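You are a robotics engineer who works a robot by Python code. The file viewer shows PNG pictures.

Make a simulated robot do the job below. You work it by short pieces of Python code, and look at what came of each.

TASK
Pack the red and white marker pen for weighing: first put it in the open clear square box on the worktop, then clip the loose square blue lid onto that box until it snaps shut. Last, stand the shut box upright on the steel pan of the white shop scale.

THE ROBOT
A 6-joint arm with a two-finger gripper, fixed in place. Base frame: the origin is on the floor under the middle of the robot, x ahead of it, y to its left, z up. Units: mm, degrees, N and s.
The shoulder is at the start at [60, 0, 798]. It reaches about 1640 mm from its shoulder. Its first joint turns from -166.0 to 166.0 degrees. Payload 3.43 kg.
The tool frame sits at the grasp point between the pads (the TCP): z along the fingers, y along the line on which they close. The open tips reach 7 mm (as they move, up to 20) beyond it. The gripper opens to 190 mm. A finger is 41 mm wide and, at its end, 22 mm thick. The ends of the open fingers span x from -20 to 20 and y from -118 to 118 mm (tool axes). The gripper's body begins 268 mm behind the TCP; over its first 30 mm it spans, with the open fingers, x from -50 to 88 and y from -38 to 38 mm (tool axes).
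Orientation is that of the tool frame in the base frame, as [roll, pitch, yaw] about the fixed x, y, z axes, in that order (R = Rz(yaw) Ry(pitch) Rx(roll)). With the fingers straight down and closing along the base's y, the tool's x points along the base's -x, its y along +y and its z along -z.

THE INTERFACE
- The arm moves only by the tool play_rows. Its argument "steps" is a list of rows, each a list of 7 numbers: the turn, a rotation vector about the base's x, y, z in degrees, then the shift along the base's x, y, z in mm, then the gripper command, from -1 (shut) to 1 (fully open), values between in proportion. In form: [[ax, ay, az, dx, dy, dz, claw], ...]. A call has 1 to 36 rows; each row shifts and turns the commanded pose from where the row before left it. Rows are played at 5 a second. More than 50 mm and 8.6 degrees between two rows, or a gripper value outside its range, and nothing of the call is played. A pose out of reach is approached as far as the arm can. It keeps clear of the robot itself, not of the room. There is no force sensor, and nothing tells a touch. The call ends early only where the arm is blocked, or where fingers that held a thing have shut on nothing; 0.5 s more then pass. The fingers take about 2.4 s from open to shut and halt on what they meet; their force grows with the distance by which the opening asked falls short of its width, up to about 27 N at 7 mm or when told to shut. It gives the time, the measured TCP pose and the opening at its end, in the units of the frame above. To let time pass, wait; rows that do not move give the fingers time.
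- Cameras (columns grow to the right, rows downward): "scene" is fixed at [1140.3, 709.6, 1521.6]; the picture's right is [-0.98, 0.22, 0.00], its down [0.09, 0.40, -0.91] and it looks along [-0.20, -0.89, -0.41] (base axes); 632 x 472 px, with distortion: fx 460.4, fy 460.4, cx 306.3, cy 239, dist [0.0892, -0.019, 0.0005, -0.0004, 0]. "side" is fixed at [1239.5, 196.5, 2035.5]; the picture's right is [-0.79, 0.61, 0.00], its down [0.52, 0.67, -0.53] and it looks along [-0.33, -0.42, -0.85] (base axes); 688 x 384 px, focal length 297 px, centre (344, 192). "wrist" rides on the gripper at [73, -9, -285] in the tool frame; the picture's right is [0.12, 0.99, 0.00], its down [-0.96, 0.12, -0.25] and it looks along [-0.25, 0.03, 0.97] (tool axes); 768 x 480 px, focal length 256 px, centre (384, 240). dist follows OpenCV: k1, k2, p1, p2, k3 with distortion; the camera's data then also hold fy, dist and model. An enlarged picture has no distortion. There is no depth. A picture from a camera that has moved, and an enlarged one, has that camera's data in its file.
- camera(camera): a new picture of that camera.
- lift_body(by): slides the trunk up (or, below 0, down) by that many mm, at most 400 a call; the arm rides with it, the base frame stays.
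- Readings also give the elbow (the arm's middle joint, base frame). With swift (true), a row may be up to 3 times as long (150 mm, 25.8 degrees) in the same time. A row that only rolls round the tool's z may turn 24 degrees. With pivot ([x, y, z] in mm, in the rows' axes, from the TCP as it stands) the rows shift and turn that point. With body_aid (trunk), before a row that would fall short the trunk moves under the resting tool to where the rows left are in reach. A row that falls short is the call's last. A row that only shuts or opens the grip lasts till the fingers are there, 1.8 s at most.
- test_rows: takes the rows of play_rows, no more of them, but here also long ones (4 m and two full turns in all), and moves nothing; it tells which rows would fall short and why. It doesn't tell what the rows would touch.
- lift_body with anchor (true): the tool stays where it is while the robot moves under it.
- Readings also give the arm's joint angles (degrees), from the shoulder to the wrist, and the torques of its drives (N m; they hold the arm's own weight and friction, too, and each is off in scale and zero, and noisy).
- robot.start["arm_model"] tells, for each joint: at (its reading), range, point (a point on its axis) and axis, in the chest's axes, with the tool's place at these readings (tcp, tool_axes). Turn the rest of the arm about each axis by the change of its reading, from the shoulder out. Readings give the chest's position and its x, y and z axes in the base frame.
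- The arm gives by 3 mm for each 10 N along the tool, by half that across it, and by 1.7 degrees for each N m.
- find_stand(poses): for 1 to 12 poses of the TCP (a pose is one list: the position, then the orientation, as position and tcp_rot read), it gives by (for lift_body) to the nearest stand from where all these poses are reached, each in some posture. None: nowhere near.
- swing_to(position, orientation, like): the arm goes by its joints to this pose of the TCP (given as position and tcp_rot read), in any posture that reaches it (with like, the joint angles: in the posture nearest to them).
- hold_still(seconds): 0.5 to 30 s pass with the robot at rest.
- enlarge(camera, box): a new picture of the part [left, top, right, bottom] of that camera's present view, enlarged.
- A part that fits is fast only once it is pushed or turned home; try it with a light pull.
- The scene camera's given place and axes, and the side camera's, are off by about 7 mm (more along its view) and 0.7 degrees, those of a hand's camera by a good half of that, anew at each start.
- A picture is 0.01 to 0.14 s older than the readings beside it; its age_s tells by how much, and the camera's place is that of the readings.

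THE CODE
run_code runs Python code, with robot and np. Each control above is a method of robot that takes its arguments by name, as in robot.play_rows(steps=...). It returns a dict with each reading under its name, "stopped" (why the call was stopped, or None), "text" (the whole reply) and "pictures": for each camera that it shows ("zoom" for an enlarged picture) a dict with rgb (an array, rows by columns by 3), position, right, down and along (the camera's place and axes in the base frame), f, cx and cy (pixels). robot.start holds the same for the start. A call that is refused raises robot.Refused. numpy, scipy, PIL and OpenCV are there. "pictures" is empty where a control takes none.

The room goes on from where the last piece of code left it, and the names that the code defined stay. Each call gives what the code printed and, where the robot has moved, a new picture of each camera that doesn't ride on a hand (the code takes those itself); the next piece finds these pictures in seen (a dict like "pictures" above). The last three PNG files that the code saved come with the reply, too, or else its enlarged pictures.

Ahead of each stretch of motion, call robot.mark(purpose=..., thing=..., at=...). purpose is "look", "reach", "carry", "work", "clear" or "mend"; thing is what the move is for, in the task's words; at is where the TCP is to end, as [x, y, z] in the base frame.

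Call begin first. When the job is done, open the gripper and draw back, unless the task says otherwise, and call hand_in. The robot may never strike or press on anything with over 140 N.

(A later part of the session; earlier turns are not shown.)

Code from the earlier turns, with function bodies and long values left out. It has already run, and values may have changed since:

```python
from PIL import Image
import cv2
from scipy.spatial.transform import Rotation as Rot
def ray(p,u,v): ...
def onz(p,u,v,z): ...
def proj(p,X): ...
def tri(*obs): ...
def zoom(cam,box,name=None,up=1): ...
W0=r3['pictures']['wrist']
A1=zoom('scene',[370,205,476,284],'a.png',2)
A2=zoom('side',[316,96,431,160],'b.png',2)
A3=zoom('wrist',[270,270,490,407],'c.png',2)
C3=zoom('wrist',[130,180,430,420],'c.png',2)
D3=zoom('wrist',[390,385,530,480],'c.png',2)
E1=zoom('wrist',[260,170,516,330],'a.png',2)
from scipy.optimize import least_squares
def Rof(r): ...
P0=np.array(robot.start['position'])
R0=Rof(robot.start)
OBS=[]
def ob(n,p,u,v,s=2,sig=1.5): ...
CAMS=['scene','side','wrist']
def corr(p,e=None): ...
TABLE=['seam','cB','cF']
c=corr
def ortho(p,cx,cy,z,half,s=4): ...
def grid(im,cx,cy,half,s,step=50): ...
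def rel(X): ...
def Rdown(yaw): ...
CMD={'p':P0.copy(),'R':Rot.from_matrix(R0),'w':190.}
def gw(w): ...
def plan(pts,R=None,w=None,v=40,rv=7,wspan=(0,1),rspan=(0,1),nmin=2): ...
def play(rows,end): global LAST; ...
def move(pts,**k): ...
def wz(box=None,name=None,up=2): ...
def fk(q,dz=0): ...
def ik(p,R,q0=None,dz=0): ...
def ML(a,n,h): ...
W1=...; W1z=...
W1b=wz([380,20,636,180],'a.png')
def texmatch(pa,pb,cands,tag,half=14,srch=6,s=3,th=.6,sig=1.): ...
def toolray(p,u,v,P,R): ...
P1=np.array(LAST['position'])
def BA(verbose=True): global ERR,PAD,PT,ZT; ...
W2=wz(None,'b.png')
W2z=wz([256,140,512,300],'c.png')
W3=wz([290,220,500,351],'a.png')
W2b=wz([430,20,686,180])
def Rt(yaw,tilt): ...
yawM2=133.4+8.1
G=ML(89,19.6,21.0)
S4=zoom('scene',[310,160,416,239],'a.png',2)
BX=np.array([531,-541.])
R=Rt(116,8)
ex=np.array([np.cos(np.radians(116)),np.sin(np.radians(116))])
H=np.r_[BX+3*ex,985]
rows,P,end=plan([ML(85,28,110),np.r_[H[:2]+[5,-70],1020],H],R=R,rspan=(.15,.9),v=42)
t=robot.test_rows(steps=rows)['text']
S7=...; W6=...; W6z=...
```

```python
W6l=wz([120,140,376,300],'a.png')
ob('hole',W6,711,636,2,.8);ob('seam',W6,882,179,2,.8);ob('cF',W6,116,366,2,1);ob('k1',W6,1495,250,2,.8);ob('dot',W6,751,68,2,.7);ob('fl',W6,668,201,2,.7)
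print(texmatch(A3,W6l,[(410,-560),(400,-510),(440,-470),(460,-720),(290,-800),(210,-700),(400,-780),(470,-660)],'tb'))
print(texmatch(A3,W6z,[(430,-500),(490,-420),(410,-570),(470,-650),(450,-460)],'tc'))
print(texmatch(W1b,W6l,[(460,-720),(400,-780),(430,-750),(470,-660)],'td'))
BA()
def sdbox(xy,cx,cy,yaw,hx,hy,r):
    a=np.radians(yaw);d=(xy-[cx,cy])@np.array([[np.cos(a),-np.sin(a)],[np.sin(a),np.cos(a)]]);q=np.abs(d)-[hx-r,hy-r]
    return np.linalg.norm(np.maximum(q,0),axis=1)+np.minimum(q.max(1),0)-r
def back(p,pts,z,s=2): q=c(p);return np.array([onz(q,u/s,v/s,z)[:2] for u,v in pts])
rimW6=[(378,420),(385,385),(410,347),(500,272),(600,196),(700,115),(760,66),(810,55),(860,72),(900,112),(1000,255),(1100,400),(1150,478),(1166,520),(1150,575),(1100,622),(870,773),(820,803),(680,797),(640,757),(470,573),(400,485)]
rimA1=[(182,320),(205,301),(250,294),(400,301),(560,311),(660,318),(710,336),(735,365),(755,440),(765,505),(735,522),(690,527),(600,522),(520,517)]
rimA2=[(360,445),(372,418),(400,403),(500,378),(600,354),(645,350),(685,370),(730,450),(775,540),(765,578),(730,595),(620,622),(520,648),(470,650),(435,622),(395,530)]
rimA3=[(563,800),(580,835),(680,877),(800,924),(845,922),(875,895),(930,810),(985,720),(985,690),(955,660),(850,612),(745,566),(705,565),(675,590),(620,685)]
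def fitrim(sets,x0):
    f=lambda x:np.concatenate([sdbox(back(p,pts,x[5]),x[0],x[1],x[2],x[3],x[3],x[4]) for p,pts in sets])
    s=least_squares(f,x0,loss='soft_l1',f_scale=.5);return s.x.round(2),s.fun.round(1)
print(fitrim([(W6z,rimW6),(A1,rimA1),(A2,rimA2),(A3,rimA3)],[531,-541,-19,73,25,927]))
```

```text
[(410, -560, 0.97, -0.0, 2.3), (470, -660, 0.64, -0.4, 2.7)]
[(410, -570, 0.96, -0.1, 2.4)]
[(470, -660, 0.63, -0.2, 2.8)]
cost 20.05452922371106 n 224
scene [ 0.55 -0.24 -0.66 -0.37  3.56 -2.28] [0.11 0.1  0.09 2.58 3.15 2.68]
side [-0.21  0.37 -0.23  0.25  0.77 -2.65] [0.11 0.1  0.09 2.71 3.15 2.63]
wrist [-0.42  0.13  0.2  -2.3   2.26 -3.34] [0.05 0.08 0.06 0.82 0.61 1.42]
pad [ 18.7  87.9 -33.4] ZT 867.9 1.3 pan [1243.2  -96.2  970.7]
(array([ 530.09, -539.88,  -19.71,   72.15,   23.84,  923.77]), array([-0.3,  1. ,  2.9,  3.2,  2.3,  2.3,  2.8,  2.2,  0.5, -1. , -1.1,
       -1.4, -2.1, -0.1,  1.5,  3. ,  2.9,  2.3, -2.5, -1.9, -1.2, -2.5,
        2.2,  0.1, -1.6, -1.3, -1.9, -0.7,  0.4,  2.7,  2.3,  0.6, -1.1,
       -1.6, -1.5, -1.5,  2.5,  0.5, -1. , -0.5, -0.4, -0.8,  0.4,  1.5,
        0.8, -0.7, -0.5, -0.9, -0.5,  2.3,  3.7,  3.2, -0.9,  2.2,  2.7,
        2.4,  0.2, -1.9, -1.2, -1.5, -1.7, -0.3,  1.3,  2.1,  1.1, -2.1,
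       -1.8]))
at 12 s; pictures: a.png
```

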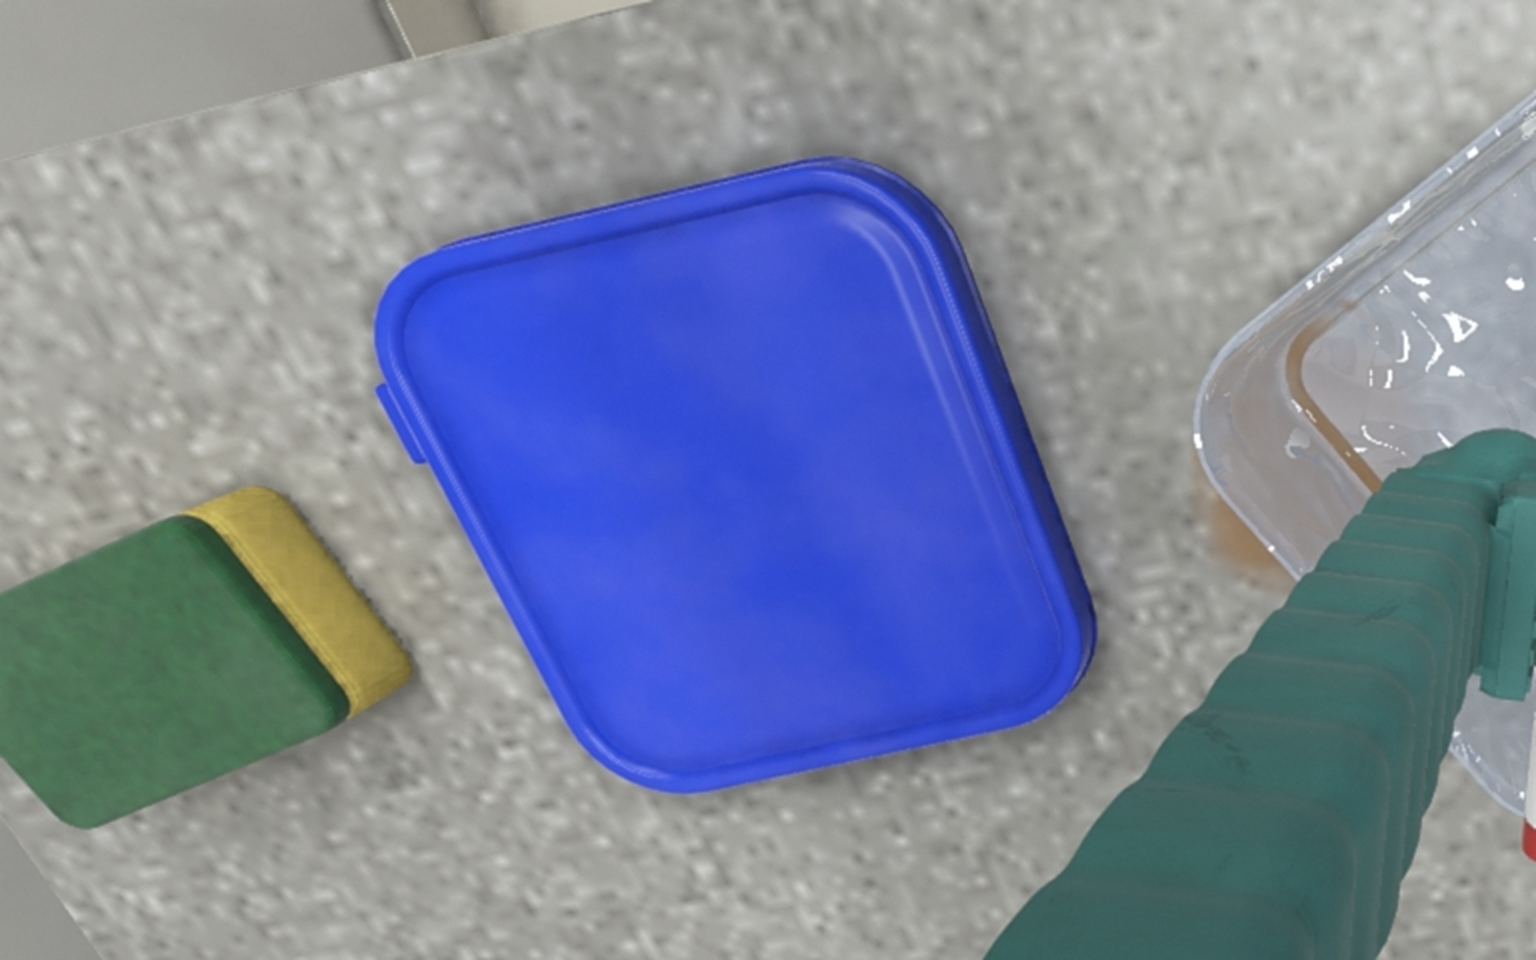

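```python
POSES={}
def setpose(name,pics,tcp):
    POSES[name]=dict(tcp=np.array(tcp,float),e=np.zeros(6))
    for p in pics: p['pose']=name
setpose('0',[W0,A3,C3,D3,E1],P0);setpose('1',[W1,W1z,W1b],P1);setpose('2',[W2,W2z,W2b,W3],[518.3,-944.4,889.3]);setpose('6',[W6,W6z,W6l],LAST['position'])
def corr(p,e=None,pe=None):
    if e is None: e=ERR[p['cam']]
    M=np.stack([p['right'],p['down'],p['along']],1)
    M2=M@cv2.Rodrigues(np.radians(e[:3]))[0];pos=np.array(p['position'])+M@e[3:]
    if 'pose' in p:
        if pe is None: pe=POSES[p['pose']]['e']
        t=POSES[p['pose']]['tcp'];Q=cv2.Rodrigues(np.radians(pe[:3]))[0];M2=Q@M2;pos=t+Q@(pos-t)+pe[3:]
    q=dict(p);q['position']=pos;q['right'],q['down'],q['along']=M2.T
    return q
c=corr
from scipy.sparse import lil_matrix
def BA():
    global ERR,PT,ZT,PAD
    names=sorted({o[0] for o in OBS if o[0][0]!='F'});ps=list(POSES);b=22+6*len(ps)
    x0=list(np.concatenate([ERR[k] for k in CAMS]))+[*PAD,ZT]+list(np.concatenate([POSES[k]['e'] for k in ps]))
    for n in names: x0+=list(PT[n]) if n in PT else list(tri(*[(c(o[1]),o[2],o[3]) for o in OBS if o[0]==n])[0])
    groups={}
    for o in OBS: groups.setdefault(id(o[1]),[]).append(o)
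    def unpack(x):
        return {c:x[6*i:6*i+6] for i,c in enumerate(CAMS)},x[18:21],x[21],{k:x[22+6*i:28+6*i] for i,k in enumerate(ps)},{n:x[b+3*i:b+3+3*i] for i,n in enumerate(names)}
    def f(x):
        E,pad,zt,PE,P=unpack(x);r=[];Q=cv2.Rodrigues(np.radians(PE['0'][:3]))[0]
        for n in ('F--','F+-','F-+','F++'): P[n]=P0+PE['0'][3:]+Q@R0@(pad*[1 if n[1]=='+' else -1,1 if n[2]=='+' else -1,1])
        for g in groups.values():
            p=g[0][1];q=corr(p,E[p['cam']],PE.get(p.get('pose')));a=np.array([o[2:] for o in g])
            r+=list(((proj(q,np.array([P[o[0]] for o in g]))-a[:,:2])/a[:,2:]).ravel())
        for c in CAMS: r+=list(E[c]/((.55 if c=='wrist' else 1)*np.array([.45,.45,.45,4,4,7])))
        for k in ps: r+=list(PE[k]/[.12,.12,.12,.6,.6,.6])
        for n in TABLE: r.append((P[n][2]-zt)/(.2 if n[0]=='t' else 1))
        r+=[P['fl'][2]/2,(pad[0]-19.5)/1.5,(pad[2]+33.7)/.7,(zt-869.5)/.7]
        for a in ('p2','p3','p4'): r.append((P[a][2]-P['p1'][2])/1.5)
        return np.array(r)
    s=least_squares(f,np.array(x0,float),loss='soft_l1',max_nfev=25)
    ERR,PAD,ZT,PE,PT=unpack(s.x)
    for k in ps: POSES[k]['e']=PE[k];print('pose',k,PE[k].round(2))
    sd=np.sqrt(np.diag(np.linalg.inv(s.jac.T@s.jac)))
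    print('cost',s.cost,'n',len(s.fun))
    for i,k in enumerate(CAMS): print(k,ERR[k].round(2),sd[6*i:6*i+6].round(2))
    print('pad',PAD.round(1),'ZT',round(ZT,1),sd[21].round(1),'pan',np.mean([PT[a] for a in ('p1','p2','p3','p4')],0).round(1))
W6r=wz([420,110,676,270])
print(texmatch(A3,W6r,[(560,-380),(540,-420),(480,-400),(600,-440),(660,-480),(690,-500),(640,-545)],'te'))
print(texmatch(D3,W6r,[(680,-480),(720,-500),(760,-460),(800,-420)],'tf'))
print(texmatch(W1b,W2b,[(x,y) for x in range(400,700,70) for y in range(-840,-640,70)],'tg'))
BA()
def fitrim(sets,x0):
    f=lambda x:np.concatenate([sdbox(back(p,pts,x[6]),*x[:6]) for p,pts in sets])
    s=least_squares(f,x0,loss='soft_l1',f_scale=.5);return s.x.round(2),s.fun.round(1)
BOX,res=fitrim([(W6z,rimW6),(A1,rimA1),(A2,rimA2),(A3,rimA3)],[531,-541,-19,71,75,25,927]);print(BOX,res)
```

```text
[(600, -440, 0.93, 0.0, 0.5), (660, -480, 0.62, -0.1, 0.2)]
[(680, -480, 0.92, 0.1, 0.2), (760, -460, 0.98, 0.2, 0.2), (800, -420, 0.98, 0.4, 0.2)]
[(470, -770, 0.98, -1.0, -0.4), (470, -700, 0.97, -1.0, -0.3), (540, -770, 0.97, -1.0, -0.5), (540, -700, 0.97, -0.9, -0.5)]
pose 0 [ 0.19  0.04  0.05 -0.43  0.33 -0.04]
pose 1 [ 0.01 -0.02 -0.01 -0.11  0.22 -0.15]
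pose 2 [ 0.02 -0.01 -0.05  0.5   0.28  0.15]
pose 6 [-0.05  0.06  0.02  0.14 -0.32  0.31]
cost 16.190142579993047 n 294
scene [ 0.54 -0.23 -0.66  0.85  2.59 -0.51] [0.11 0.1  0.1  2.68 2.89 2.83]
side [-0.15  0.39 -0.25  1.04  1.01 -0.72] [0.11 0.11 0.1  2.87 3.14 2.78]
wrist [-0.42 -0.04  0.18 -1.82  1.91 -5.07] [0.12 0.12 0.1  0.85 0.75 1.03]
pad [ 18.9  88.1 -33.7] ZT 869.2 0.7 pan [1241.2  -96.1  971.8]
[ 529.69 -539.73  -19.93   74.74   70.71   25.59  924.66] [ 0.2  0.2  0.6  0.9  0.2  0.2  1.4  1.9  1.1  0.1  0.1 -0.1 -0.8  0.1
 -0.1  0.1  0.3 -0.3 -0.7  0.   1.  -0.4 -0.8 -0.8 -0.8 -0.  -0.4  0.4
 -0.3  0.5  0.2 -0.6 -0.8 -0.6 -0.3 -0.3  0.3  0.3  0.1  1.   1.3  0.2
 -1.2 -0.7 -1.  -0.2  0.6  0.4  1.   1.9  0.5  0.1 -0.5  0.4 -0.2 -0.4
  0.1 -0.2  0.2 -0.3 -1.4 -2.3 -0.9  0.1  1.2 -0.4 -0.2]
at 12 s; pictures: 060_zoom.png
```

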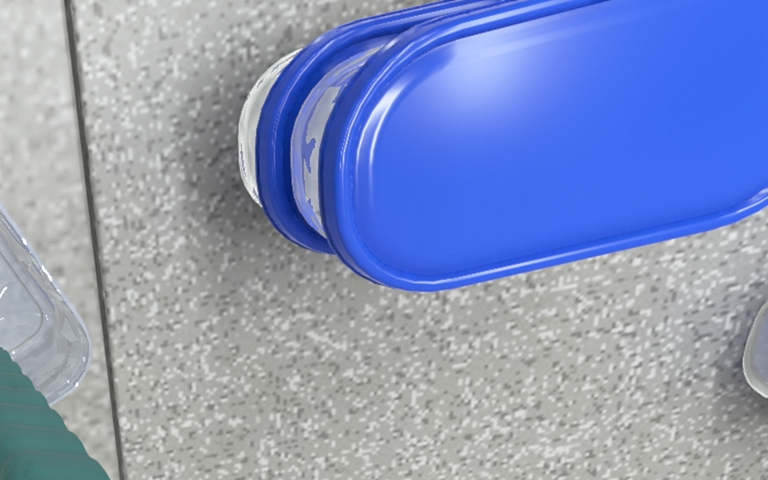

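```python
from scipy.ndimage import map_coordinates
def blueedge(p,X,step=6):
    im=p['rgb'].astype(np.float32);b=im[...,2]-(im[...,0]+im[...,1])/2
    m=(b>70).astype(np.uint8);n,lab=cv2.connectedComponents(m);labs={lab[int(v),int(u)] for u,v in proj(c(p),X) if 0<=v<m.shape[0] and 0<=u<m.shape[1]}-{0}
    out=[]
    for l in labs:
        cs=max(cv2.findContours((lab==l).astype(np.uint8),cv2.RETR_EXTERNAL,cv2.CHAIN_APPROX_NONE)[0],key=len)[:,0].astype(float)
        for i in range(0,len(cs),step):
            q=cs[i];t=cs[(i+4)%len(cs)]-cs[i-4];t/=np.linalg.norm(t)+1e-9;nn=np.array([-t[1],t[0]])
            if min(q)<6 or q[0]>m.shape[1]-7 or q[1]>m.shape[0]-7: continue
            s=np.linspace(-4,4,33);xy=q+s[:,None]*nn;v=map_coordinates(b,[xy[:,1],xy[:,0]],order=1)
            o=im[int(round(xy[-1,1])),int(round(xy[-1,0]))]
            if v[:6].mean()<80 or v[-4:].mean()>30 or o[1]-o[0]>20: continue
            h=(v[4:9].mean()+v[-4:].mean())/2;k=np.where(v>h)[0].max()
            if k>=32: continue
            out.append(q+nn*(s[k]+.25*(v[k]-h)/(v[k]-v[k+1]))+.5)
    return np.array(out)
def backv(p,uv,z):
    q=c(p);d=((uv[:,:1]-q['cx'])*q['right']+(uv[:,1:]-q['cy'])*q['down'])/q['f']+q['along'];o=q['position']
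    return (o+d*((z-o[2])/d[:,2:]))[:,:2]
def lidres(x,p,uv,z0):
    return np.minimum(sdbox(backv(p,uv,z0+1),*x[:6]),sdbox(backv(p,uv,z0+x[6]),*x[:6])+x[7])
sets=[(p,blueedge(p,[[352,-681,880],[380,-720,880]])) for p in (W6l,A3,A2,A1,W1b)]
s=least_squares(lambda x:np.concatenate([lidres(x,p,uv,ZT) for p,uv in sets]),[352,-681,-45,78,76,28,12,1.5],loss='cauchy',f_scale=.4)
LID=s.x;print('lid',LID.round(2),[(len(uv),np.median(np.abs(lidres(LID,p,uv,ZT))).round(2)) for p,uv in sets])
for p,uv in sets[:4]:
    print(least_squares(lambda x:lidres(np.r_[x,LID[5:]],p,uv,ZT),LID[:5],loss='cauchy',f_scale=.4).x.round(2))
G=np.r_[BOX[:2]+3*ex,896.5]
move([G],R=Rt(117,8),v=24)
W7z=wz([256,140,512,300],'b.png')
S7=zoom('scene',[370,195,476,274],'c.png',2);S7['cam']='scene'
```

```text
Traceback (most recent call last):
  File "code22", line 24, in <module>
    s=least_squares(lambda x:np.concatenate([lidres(x,p,uv,ZT) for p,uv in sets]),[352,-681,-45,78,76,28,12,1.5],loss='cauchy',f_scale=.4)
  File "code22", line 24, in <lambda>
    s=least_squares(lambda x:np.concatenate([lidres(x,p,uv,ZT) for p,uv in sets]),[352,-681,-45,78,76,28,12,1.5],loss='cauchy',f_scale=.4)
                                             ~~~~~~^^^^^^^^^^^
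  File "code22", line 22, in lidres
    return np.minimum(sdbox(backv(p,uv,z0+1),*x[:6]),sdbox(backv(p,uv,z0+x[6]),*x[:6])+x[7])
                            ~~~~~^^^^^^^^^^^
  File "code22", line 19, in backv
    q=c(p);d=((uv[:,:1]-q['cx'])*q['right']+(uv[:,1:]-q['cy'])*q['down'])/q['f']+q['along'];o=q['position']
               ~~^^^^^^
IndexError: too many indices for array: array is 1-dimensional, but 2 were indexed
at 12 s; pictures: none, as the robot has not moved
```

```python
print([len(uv) for p,uv in sets]);sets=[s for s in sets if len(s[1])]
s=least_squares(lambda x:np.concatenate([lidres(x,p,uv,ZT) for p,uv in sets]),[352,-681,-45,78,76,28,12,1.5],loss='cauchy',f_scale=.4)
LID=s.x;print('lid',LID.round(2),[(len(uv),np.median(np.abs(lidres(LID,p,uv,ZT))).round(2)) for p,uv in sets])
for p,uv in sets[:4]:
    print(least_squares(lambda x:lidres(np.r_[x,LID[5:]],p,uv,ZT),LID[:5],loss='cauchy',f_scale=.4).x.round(2))
G=np.r_[BOX[:2]+3*ex,896.5]
move([G],R=Rt(117,8),v=24)
W7z=wz([256,140,512,300],'b.png')
S7=zoom('scene',[370,195,476,274],'c.png',2);S7['cam']='scene'
```

```text
[125, 78, 79, 92, 0]
lid [ 351.92 -678.51  -44.88   78.98   75.53   29.98   18.34    3.08] [(125, np.float64(0.14)), (78, np.float64(0.67)), (79, np.float64(0.47)), (92, np.float64(0.54))]
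[ 351.9  -678.6   -44.83   79.17   75.46]
[ 352.4  -678.94  -44.22   78.37   75.39]
[ 352.12 -678.14  -44.98   78.98   75.21]
[ 351.81 -677.91  -44.63   77.75   76.02]
5 rows; stopped None t 13.6 pos [528.9, -537.7, 898.7] cmd [ 528.4 -537.   896.5] rot [179.8, 7.9, 116.9] cmd [180.   8. 117.] w 16.1 
 q [47.8, 10.3, 0.0, 105.1, -2.3, 56.8, 16.4] tq [-0.8, -28.6, 0.21, -19.0, 0.12, -0.93, 0.34]
at 14 s; pictures: scene, side, b.png, c.png
```

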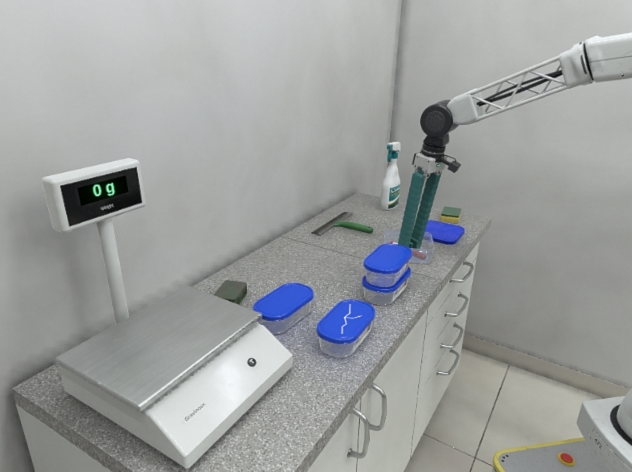

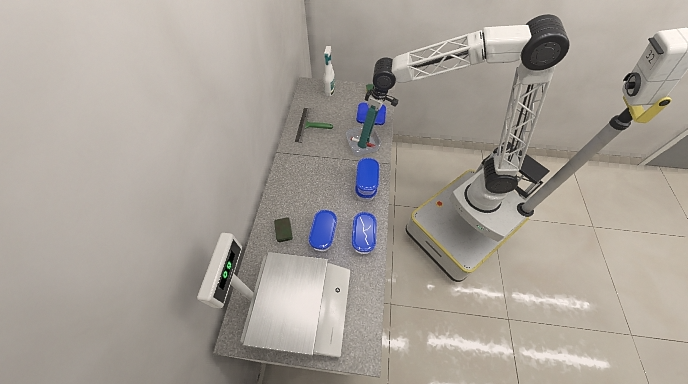

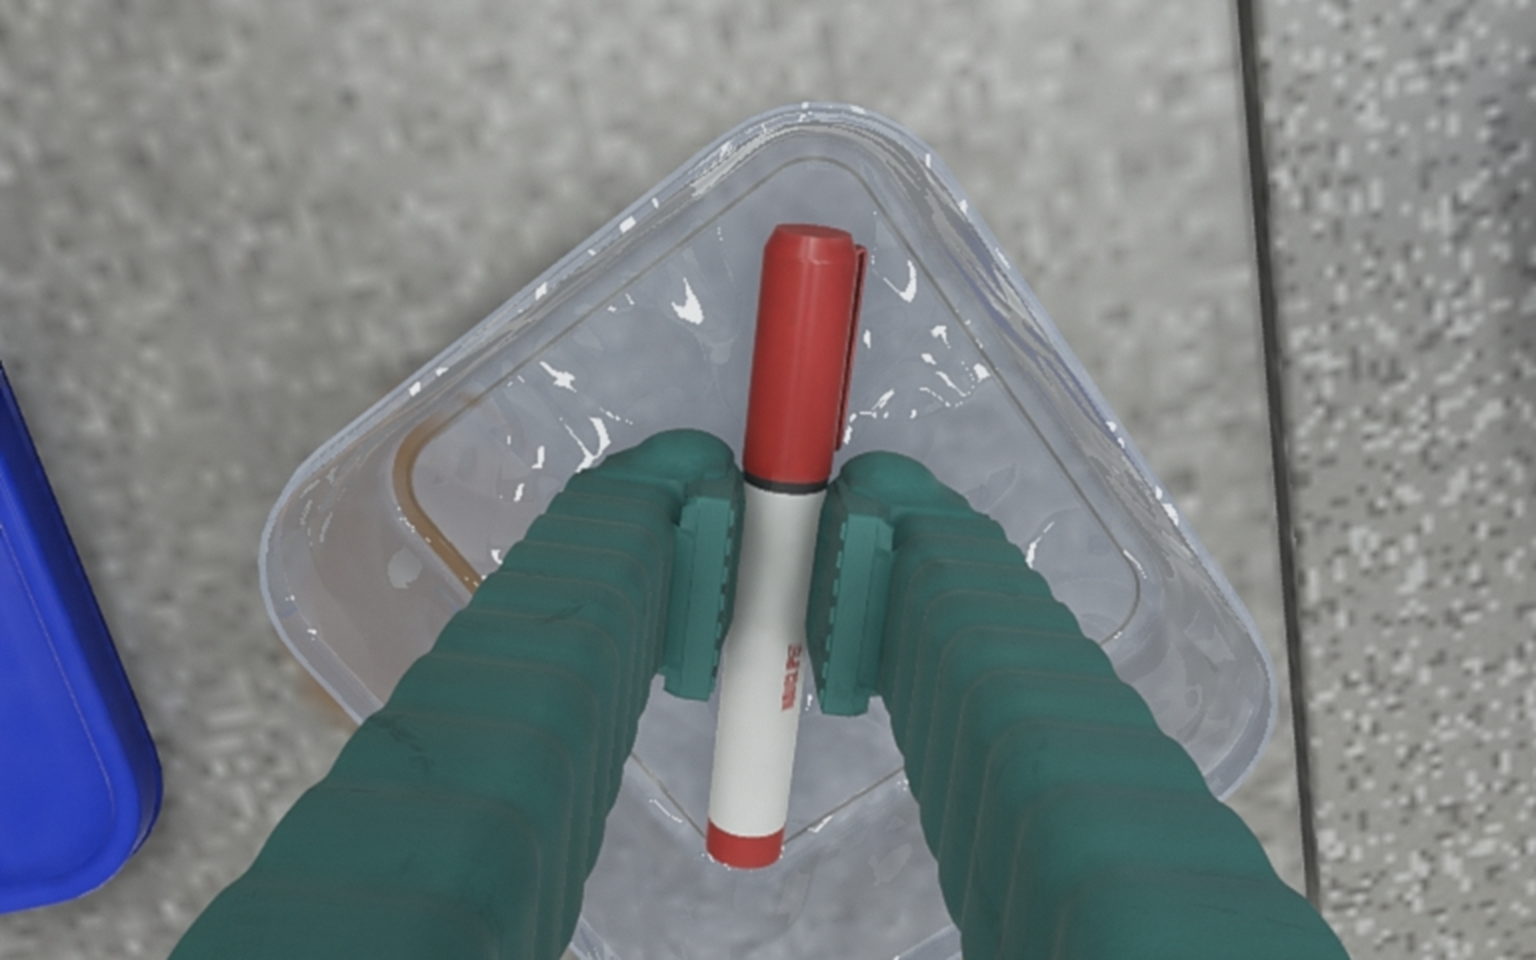

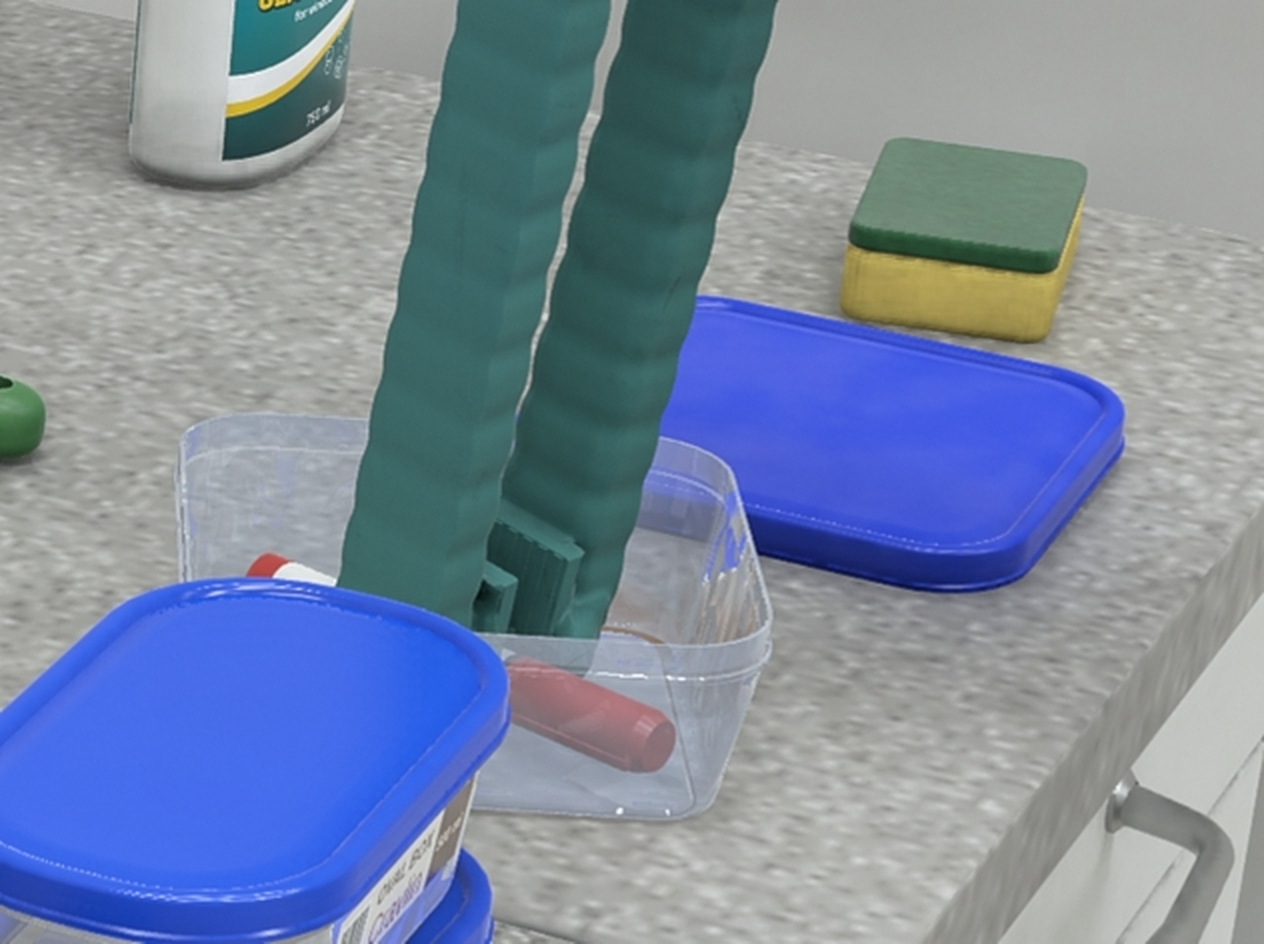

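```python
def loc(xy,B): 
    a=np.radians(B[2]);return ((np.atleast_2d(xy)-B[:2])@np.array([[np.cos(a),-np.sin(a)],[np.sin(a),np.cos(a)]])).round(1)
print('sponge bottom',loc(back(W6l,[(255,488),(280,498),(345,585),(410,662),(405,682)],ZT+1),LID))
W7=wz(None,'a.png')
print('stack base',loc(back(W6,[(1030,256),(1008,280),(999,315),(1005,345)],ZT+2),BOX))
print('stack lid1',loc(back(W6,[(1075,233),(1035,260),(1015,300),(1013,340),(1030,375),(1060,388)],ZT+45),BOX))
print('stack lid2',loc(back(W6,[(1120,240),(1080,270),(1060,310),(1056,350),(1075,395),(1120,413)],ZT+100),BOX))
Image.fromarray(grid(ortho(W6,560,-460,ZT+50,200,2.4),560,-460,200,2.4)).save('b.png')
```

```text
sponge bottom [[ -30.1 -137.6]
 [ -26.  -132.4]
 [   1.2 -128.2]
 [  26.7 -122.3]
 [  32.2 -126.9]]
stack base [[ 15.  216. ]
 [ 19.8 196.5]
 [ 37.4 180.3]
 [ 59.3 173.9]]
stack lid1 [[  8.6 227.6]
 [  7.7 201.4]
 [ 21.6 180.7]
 [ 43.4 168.2]
 [ 71.3 166.7]
 [ 91.7 178.9]]
stack lid2 [[ 10.6 219.8]
 [ 11.5 197.4]
 [ 23.8 180.3]
 [ 42.3 169.3]
 [ 72.5 166.9]
 [ 98.4 183.2]]
at 14 s; pictures: a.png, b.png
```

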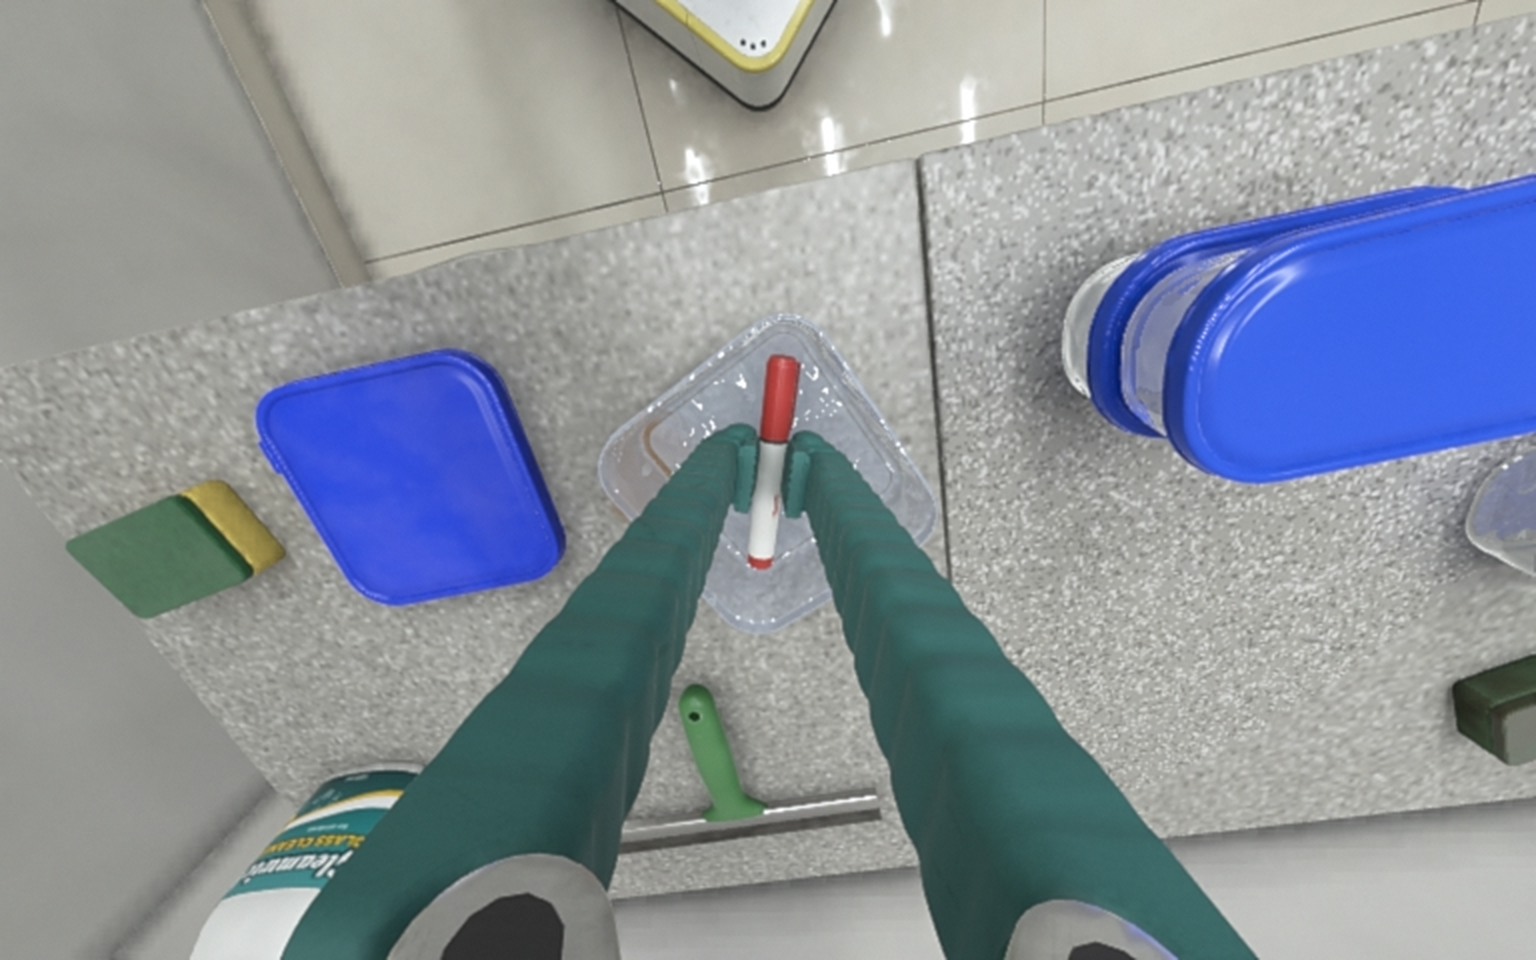

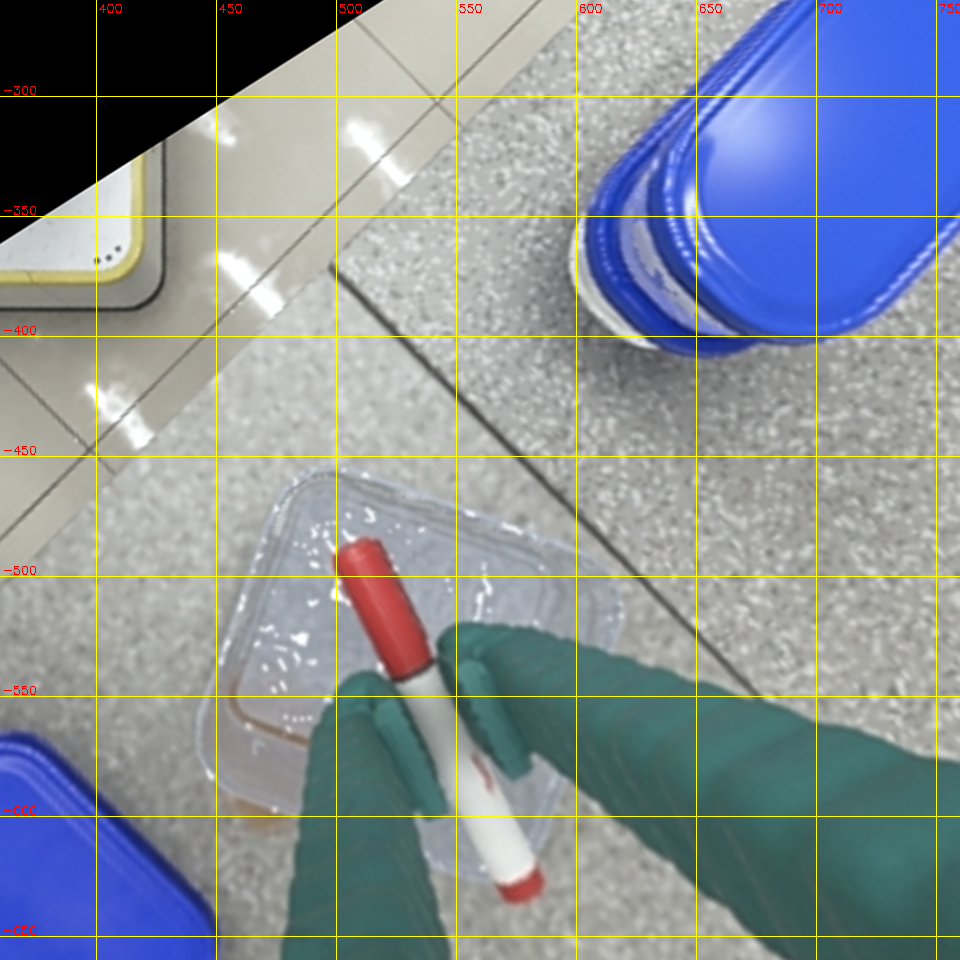

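```python
setpose('7',[W7,W7z],LAST['position'])
robot.mark(purpose='clear',thing='red and white marker pen',at=[float(CMD['p'][0]),float(CMD['p'][1]),960.])
CMD['w']=38
rows,P,end=plan([CMD['p']+[-3,3,62]],v=28)
play([[0,0,0,0,0,0,gw(38)]]+rows,end)
robot.mark(purpose='reach',thing='square blue lid',at=[float(LID[0]),float(LID[1]),883.])
yawL=180+LID[2]
rows,P,end=plan([CMD['p']+[-20,-15,45],np.r_[LID[:2]+[8,8],1005],np.r_[LID[:2],945]],R=Rdown(yawL),w=172,wspan=(.05,.7),rspan=(0,.8),v=36)
for p_,r_ in zip(P[1:],rows): print(loc(p_[:2],LID),p_[2].round(),round((r_[6]+1)*95))
play(rows,end)
W8=wz(None,'a.png');W8z=wz([256,140,512,300],'b.png');W8b=wz([430,110,686,270],'c.png')
setpose('8',[W8,W8z,W8b],LAST['position'])
```

```text
4 rows; stopped None t 15.2 pos [523.3, -533.5, 960.6] cmd [ 525.4 -534.   958.5] rot [179.8, 7.9, 116.9] cmd [180.   8. 117.] w 38.6 
 q [47.8, 8.3, 0.0, 100.5, -2.2, 63.5, 16.1] tq [-1.55, -25.4, 0.04, -21.24, 0.02, -0.4, 0.38]
[[ 20.3 220. ]] 966.0 48
[[ 18.3 202.7]] 982.0 69
[[ 15.1 173. ]] 996.0 90
[[ 11.9 139.9]] 1002.0 110
[[  8.7 106.1]] 1004.0 131
[[ 5.7 72.4]] 1002.0 151
[[ 2.8 39.7]] 994.0 172
[[ 0.7 13.4]] 975.0 172
[[0.1 2.1]] 954.0 172
[[0. 0.]] 945.0 172
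10 rows; stopped None t 17.7 pos [351.1, -676.4, 945.9] cmd [ 351.9 -678.5  945. ] rot [179.8, -0.1, 135.0] cmd [180.    0.  135.1] w 171.5 
 q [66.7, 15.5, 0.0, 91.8, 0.1, 72.9, -21.7] tq [-1.02, -32.94, 0.15, -20.2, 0.1, -0.07, 0.35]
at 18 s; pictures: scene, side, a.png, b.png, c.png
```

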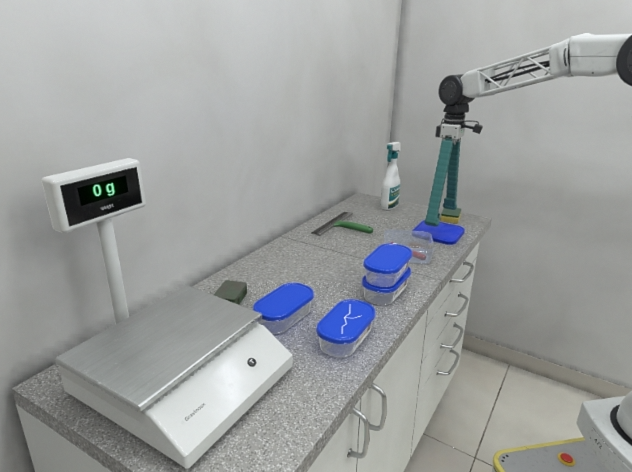

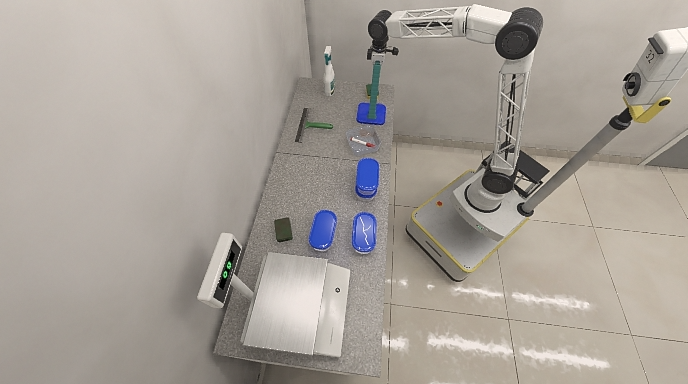

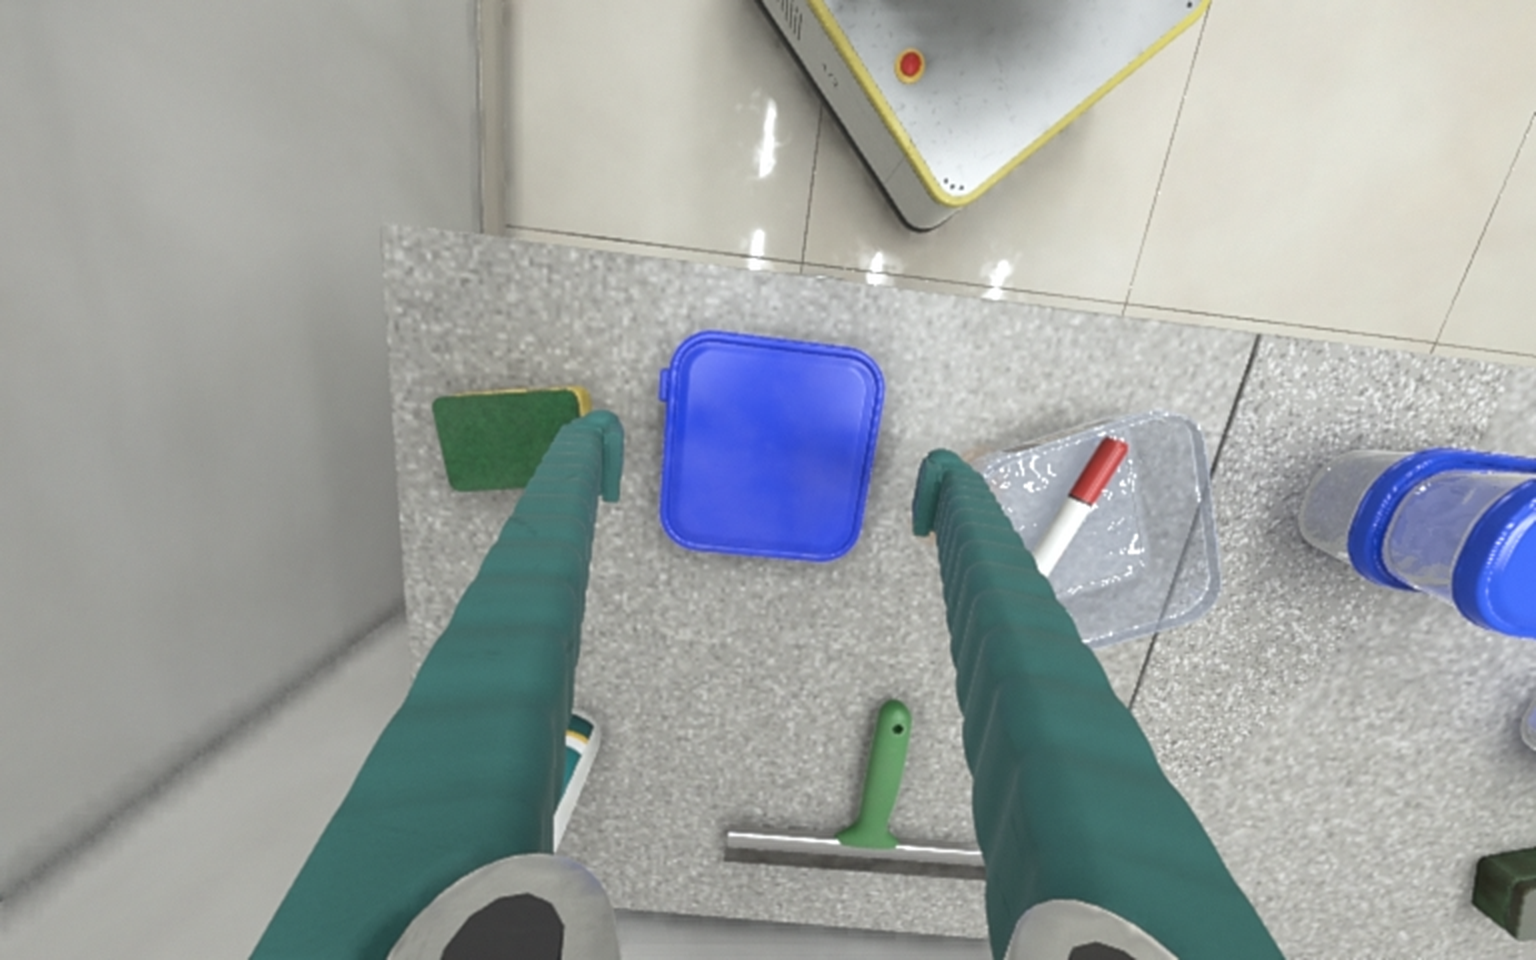

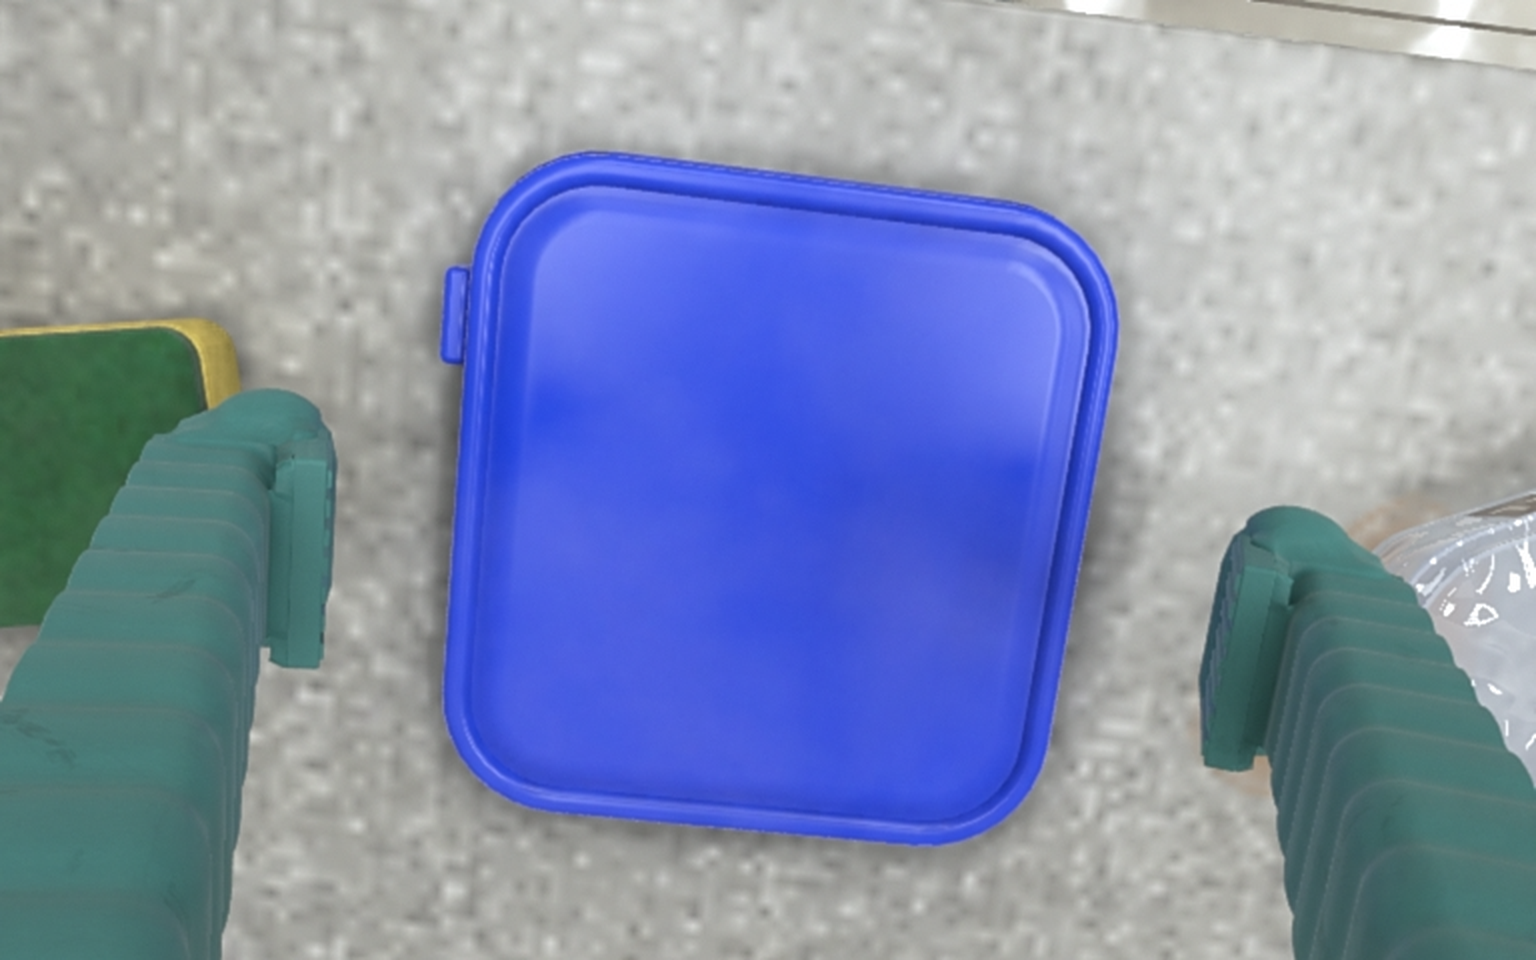

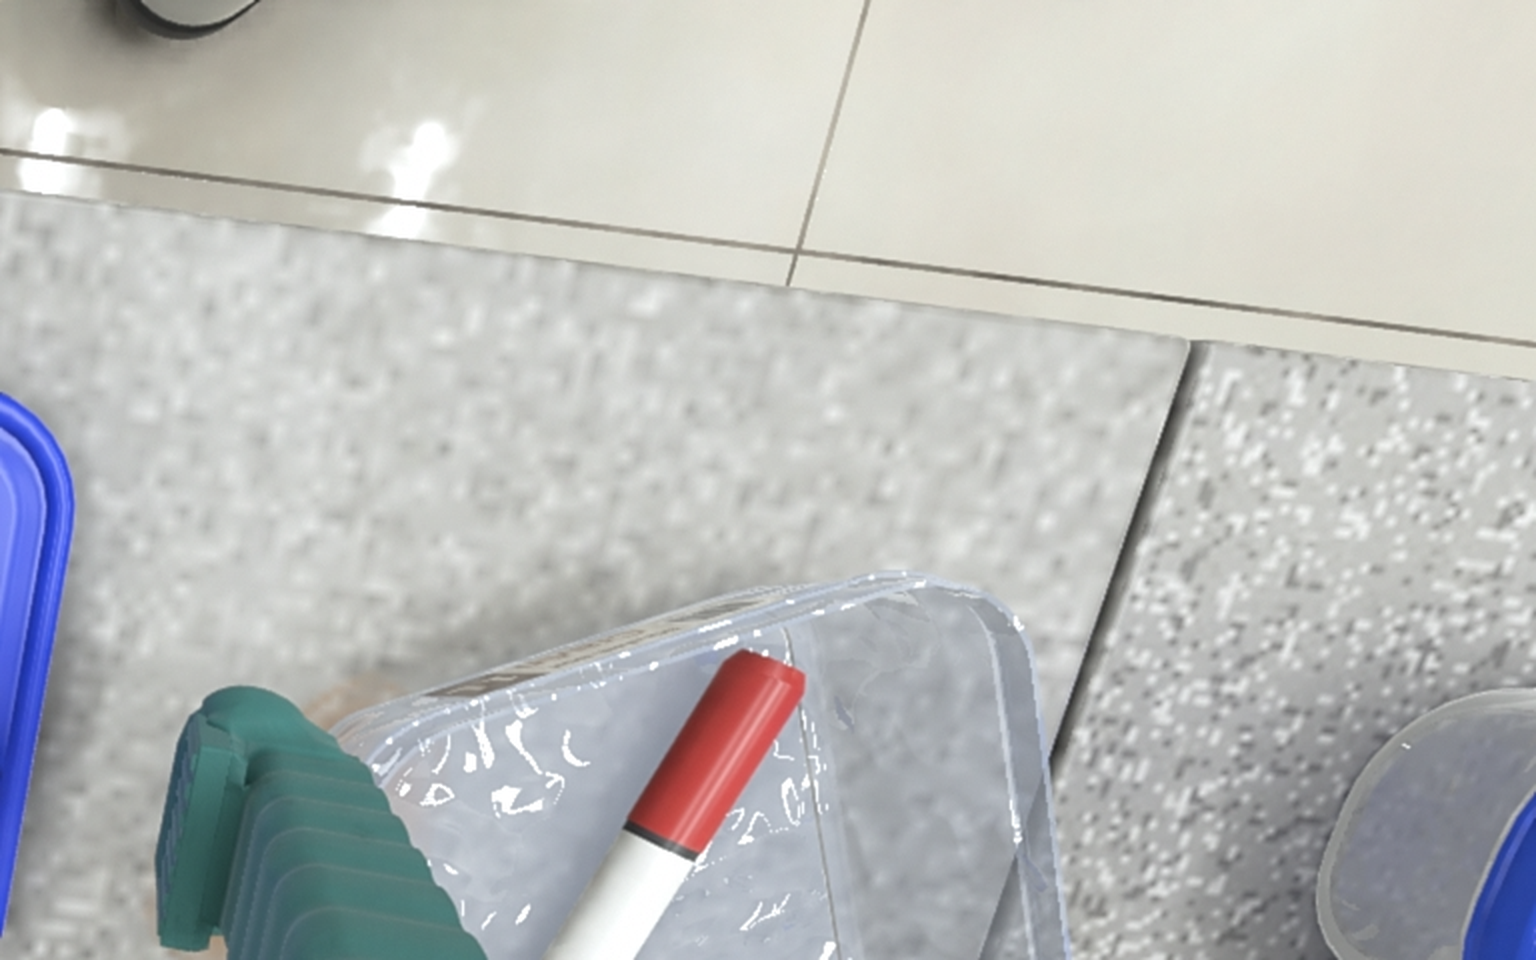

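```python
W8c=wz([420,180,676,340]);W8c['pose']='8'
ob('hole',W8,898,729,2,.8);ob('cF',W8,381,224,2,1);ob('dot',W8,953,186,2,.7);ob('fl',W8,803,264,2,.7)
ob('hole',W7,694,716,2,.8);ob('dot',W7,753,46,2,.7);ob('fl',W7,662,192,2,.7)
print(texmatch(W6l,W8z,[(410,-570),(380,-550),(290,-620),(440,-740),(400,-775),(230,-680),(310,-780)],'th'))
print(texmatch(A3,W8z,[(410,-570),(380,-550),(290,-610),(440,-750),(400,-785),(225,-680),(310,-790)],'ti'))
print(texmatch(W6z,W7z,[(410,-560),(430,-510),(455,-465),(570,-450),(610,-480)],'tj'))
print(texmatch(W8b,W7z,[(410,-560),(430,-510),(455,-465),(400,-520)],'tk'))
print(texmatch(W8c,W6r,[(600,-420),(640,-460),(680,-500),(560,-380)],'tl'))
BA()
sets=[(p,blueedge(p,[[352,-681,880]])) for p in (W8z,W6l,A3,A2,A1)]
s=least_squares(lambda x:np.concatenate([lidres(x,p,uv,ZT) for p,uv in sets]),LID,loss='cauchy',f_scale=.4)
LID=s.x;print('lid',LID.round(2),[(len(uv),np.median(np.abs(lidres(LID,p,uv,ZT))).round(2)) for p,uv in sets])
for p,uv in sets: print(least_squares(lambda x:lidres(np.r_[x,LID[5:]],p,uv,ZT),LID[:5],loss='cauchy',f_scale=.4).x.round(2))
print('fk',fk(LAST['joint angles'])[0].round(1),LAST['chest position'])
yawL=180+LID[2]
move([np.r_[LID[:2],882.8]],R=Rdown(yawL),v=20)
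W9z=wz([256,140,512,300],'b.png')
S7=zoom('scene',[385,185,491,264],'c.png',2);S7['cam']='scene'
```

```text
[(410, -570, 0.95, 0.5, -0.2), (380, -550, 0.98, 0.6, -0.3)]
[(410, -570, 0.95, 0.1, -0.2), (380, -550, 0.98, -0.0, -0.1)]
[(410, -560, 0.96, -0.0, -0.3), (570, -450, 0.96, -0.2, -0.4), (610, -480, 0.95, -0.1, -0.4)]
[(410, -560, 0.95, -0.6, -0.1)]
[(600, -420, 0.98, -0.1, 0.4), (640, -460, 0.62, -0.2, 0.3), (680, -500, 0.89, -0.3, 0.3)]
pose 0 [ 0.14  0.04  0.06 -0.43  0.26 -0.05]
pose 1 [ 0.02 -0.02 -0.01 -0.06  0.21 -0.09]
pose 2 [ 0.03 -0.01 -0.05  0.57  0.31  0.18]
pose 6 [-0.05  0.06  0.02  0.17 -0.46  0.3 ]
pose 7 [-0.04 -0.02  0.01  0.15  0.18  0.05]
pose 8 [ 0.05  0.01 -0.   -0.21  0.16 -0.13]
cost 18.105063524639032 n 375
scene [ 0.55 -0.24 -0.65  0.89  2.67 -0.81] [0.11 0.1  0.1  2.65 2.87 2.77]
side [-0.16  0.37 -0.24  1.15  0.92 -1.01] [0.11 0.11 0.1  2.84 3.09 2.72]
wrist [-0.45 -0.02  0.19 -1.9   1.75 -4.84] [0.1  0.1  0.09 0.77 0.69 0.95]
pad [ 18.9  88.1 -33.7] ZT 869.2 0.7 pan [1241.5  -96.1  971.9]
lid [ 352.49 -678.16  -44.84   78.76   75.42   30.17   18.33    2.47] [(192, np.float64(0.13)), (125, np.float64(0.16)), (78, np.float64(1.16)), (79, np.float64(0.5)), (92, np.float64(0.33))]
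[ 352.63 -678.31  -44.87   78.89   75.46]
[ 352.29 -678.17  -44.84   78.85   75.21]
[ 352.04 -679.03  -44.24   78.05   75.04]
[ 352.51 -677.97  -44.99   78.98   74.92]
[ 352.06 -677.54  -44.7    77.63   75.73]
fk [ 352.1 -676.8  946.5] [-0.0, -0.4, 799.1]
4 rows; stopped None t 18.9 pos [352.0, -676.7, 884.2] cmd [ 352.5 -678.2  882.8] rot [179.9, -0.1, 135.0] cmd [180.    0.  135.2] w 171.5 
 q [66.6, 16.7, 0.0, 96.9, 0.0, 66.4, -21.7] tq [-0.69, -34.26, 0.28, -19.9, 0.18, -0.11, 0.35]
at 19 s; pictures: scene, side, b.png, c.png
```

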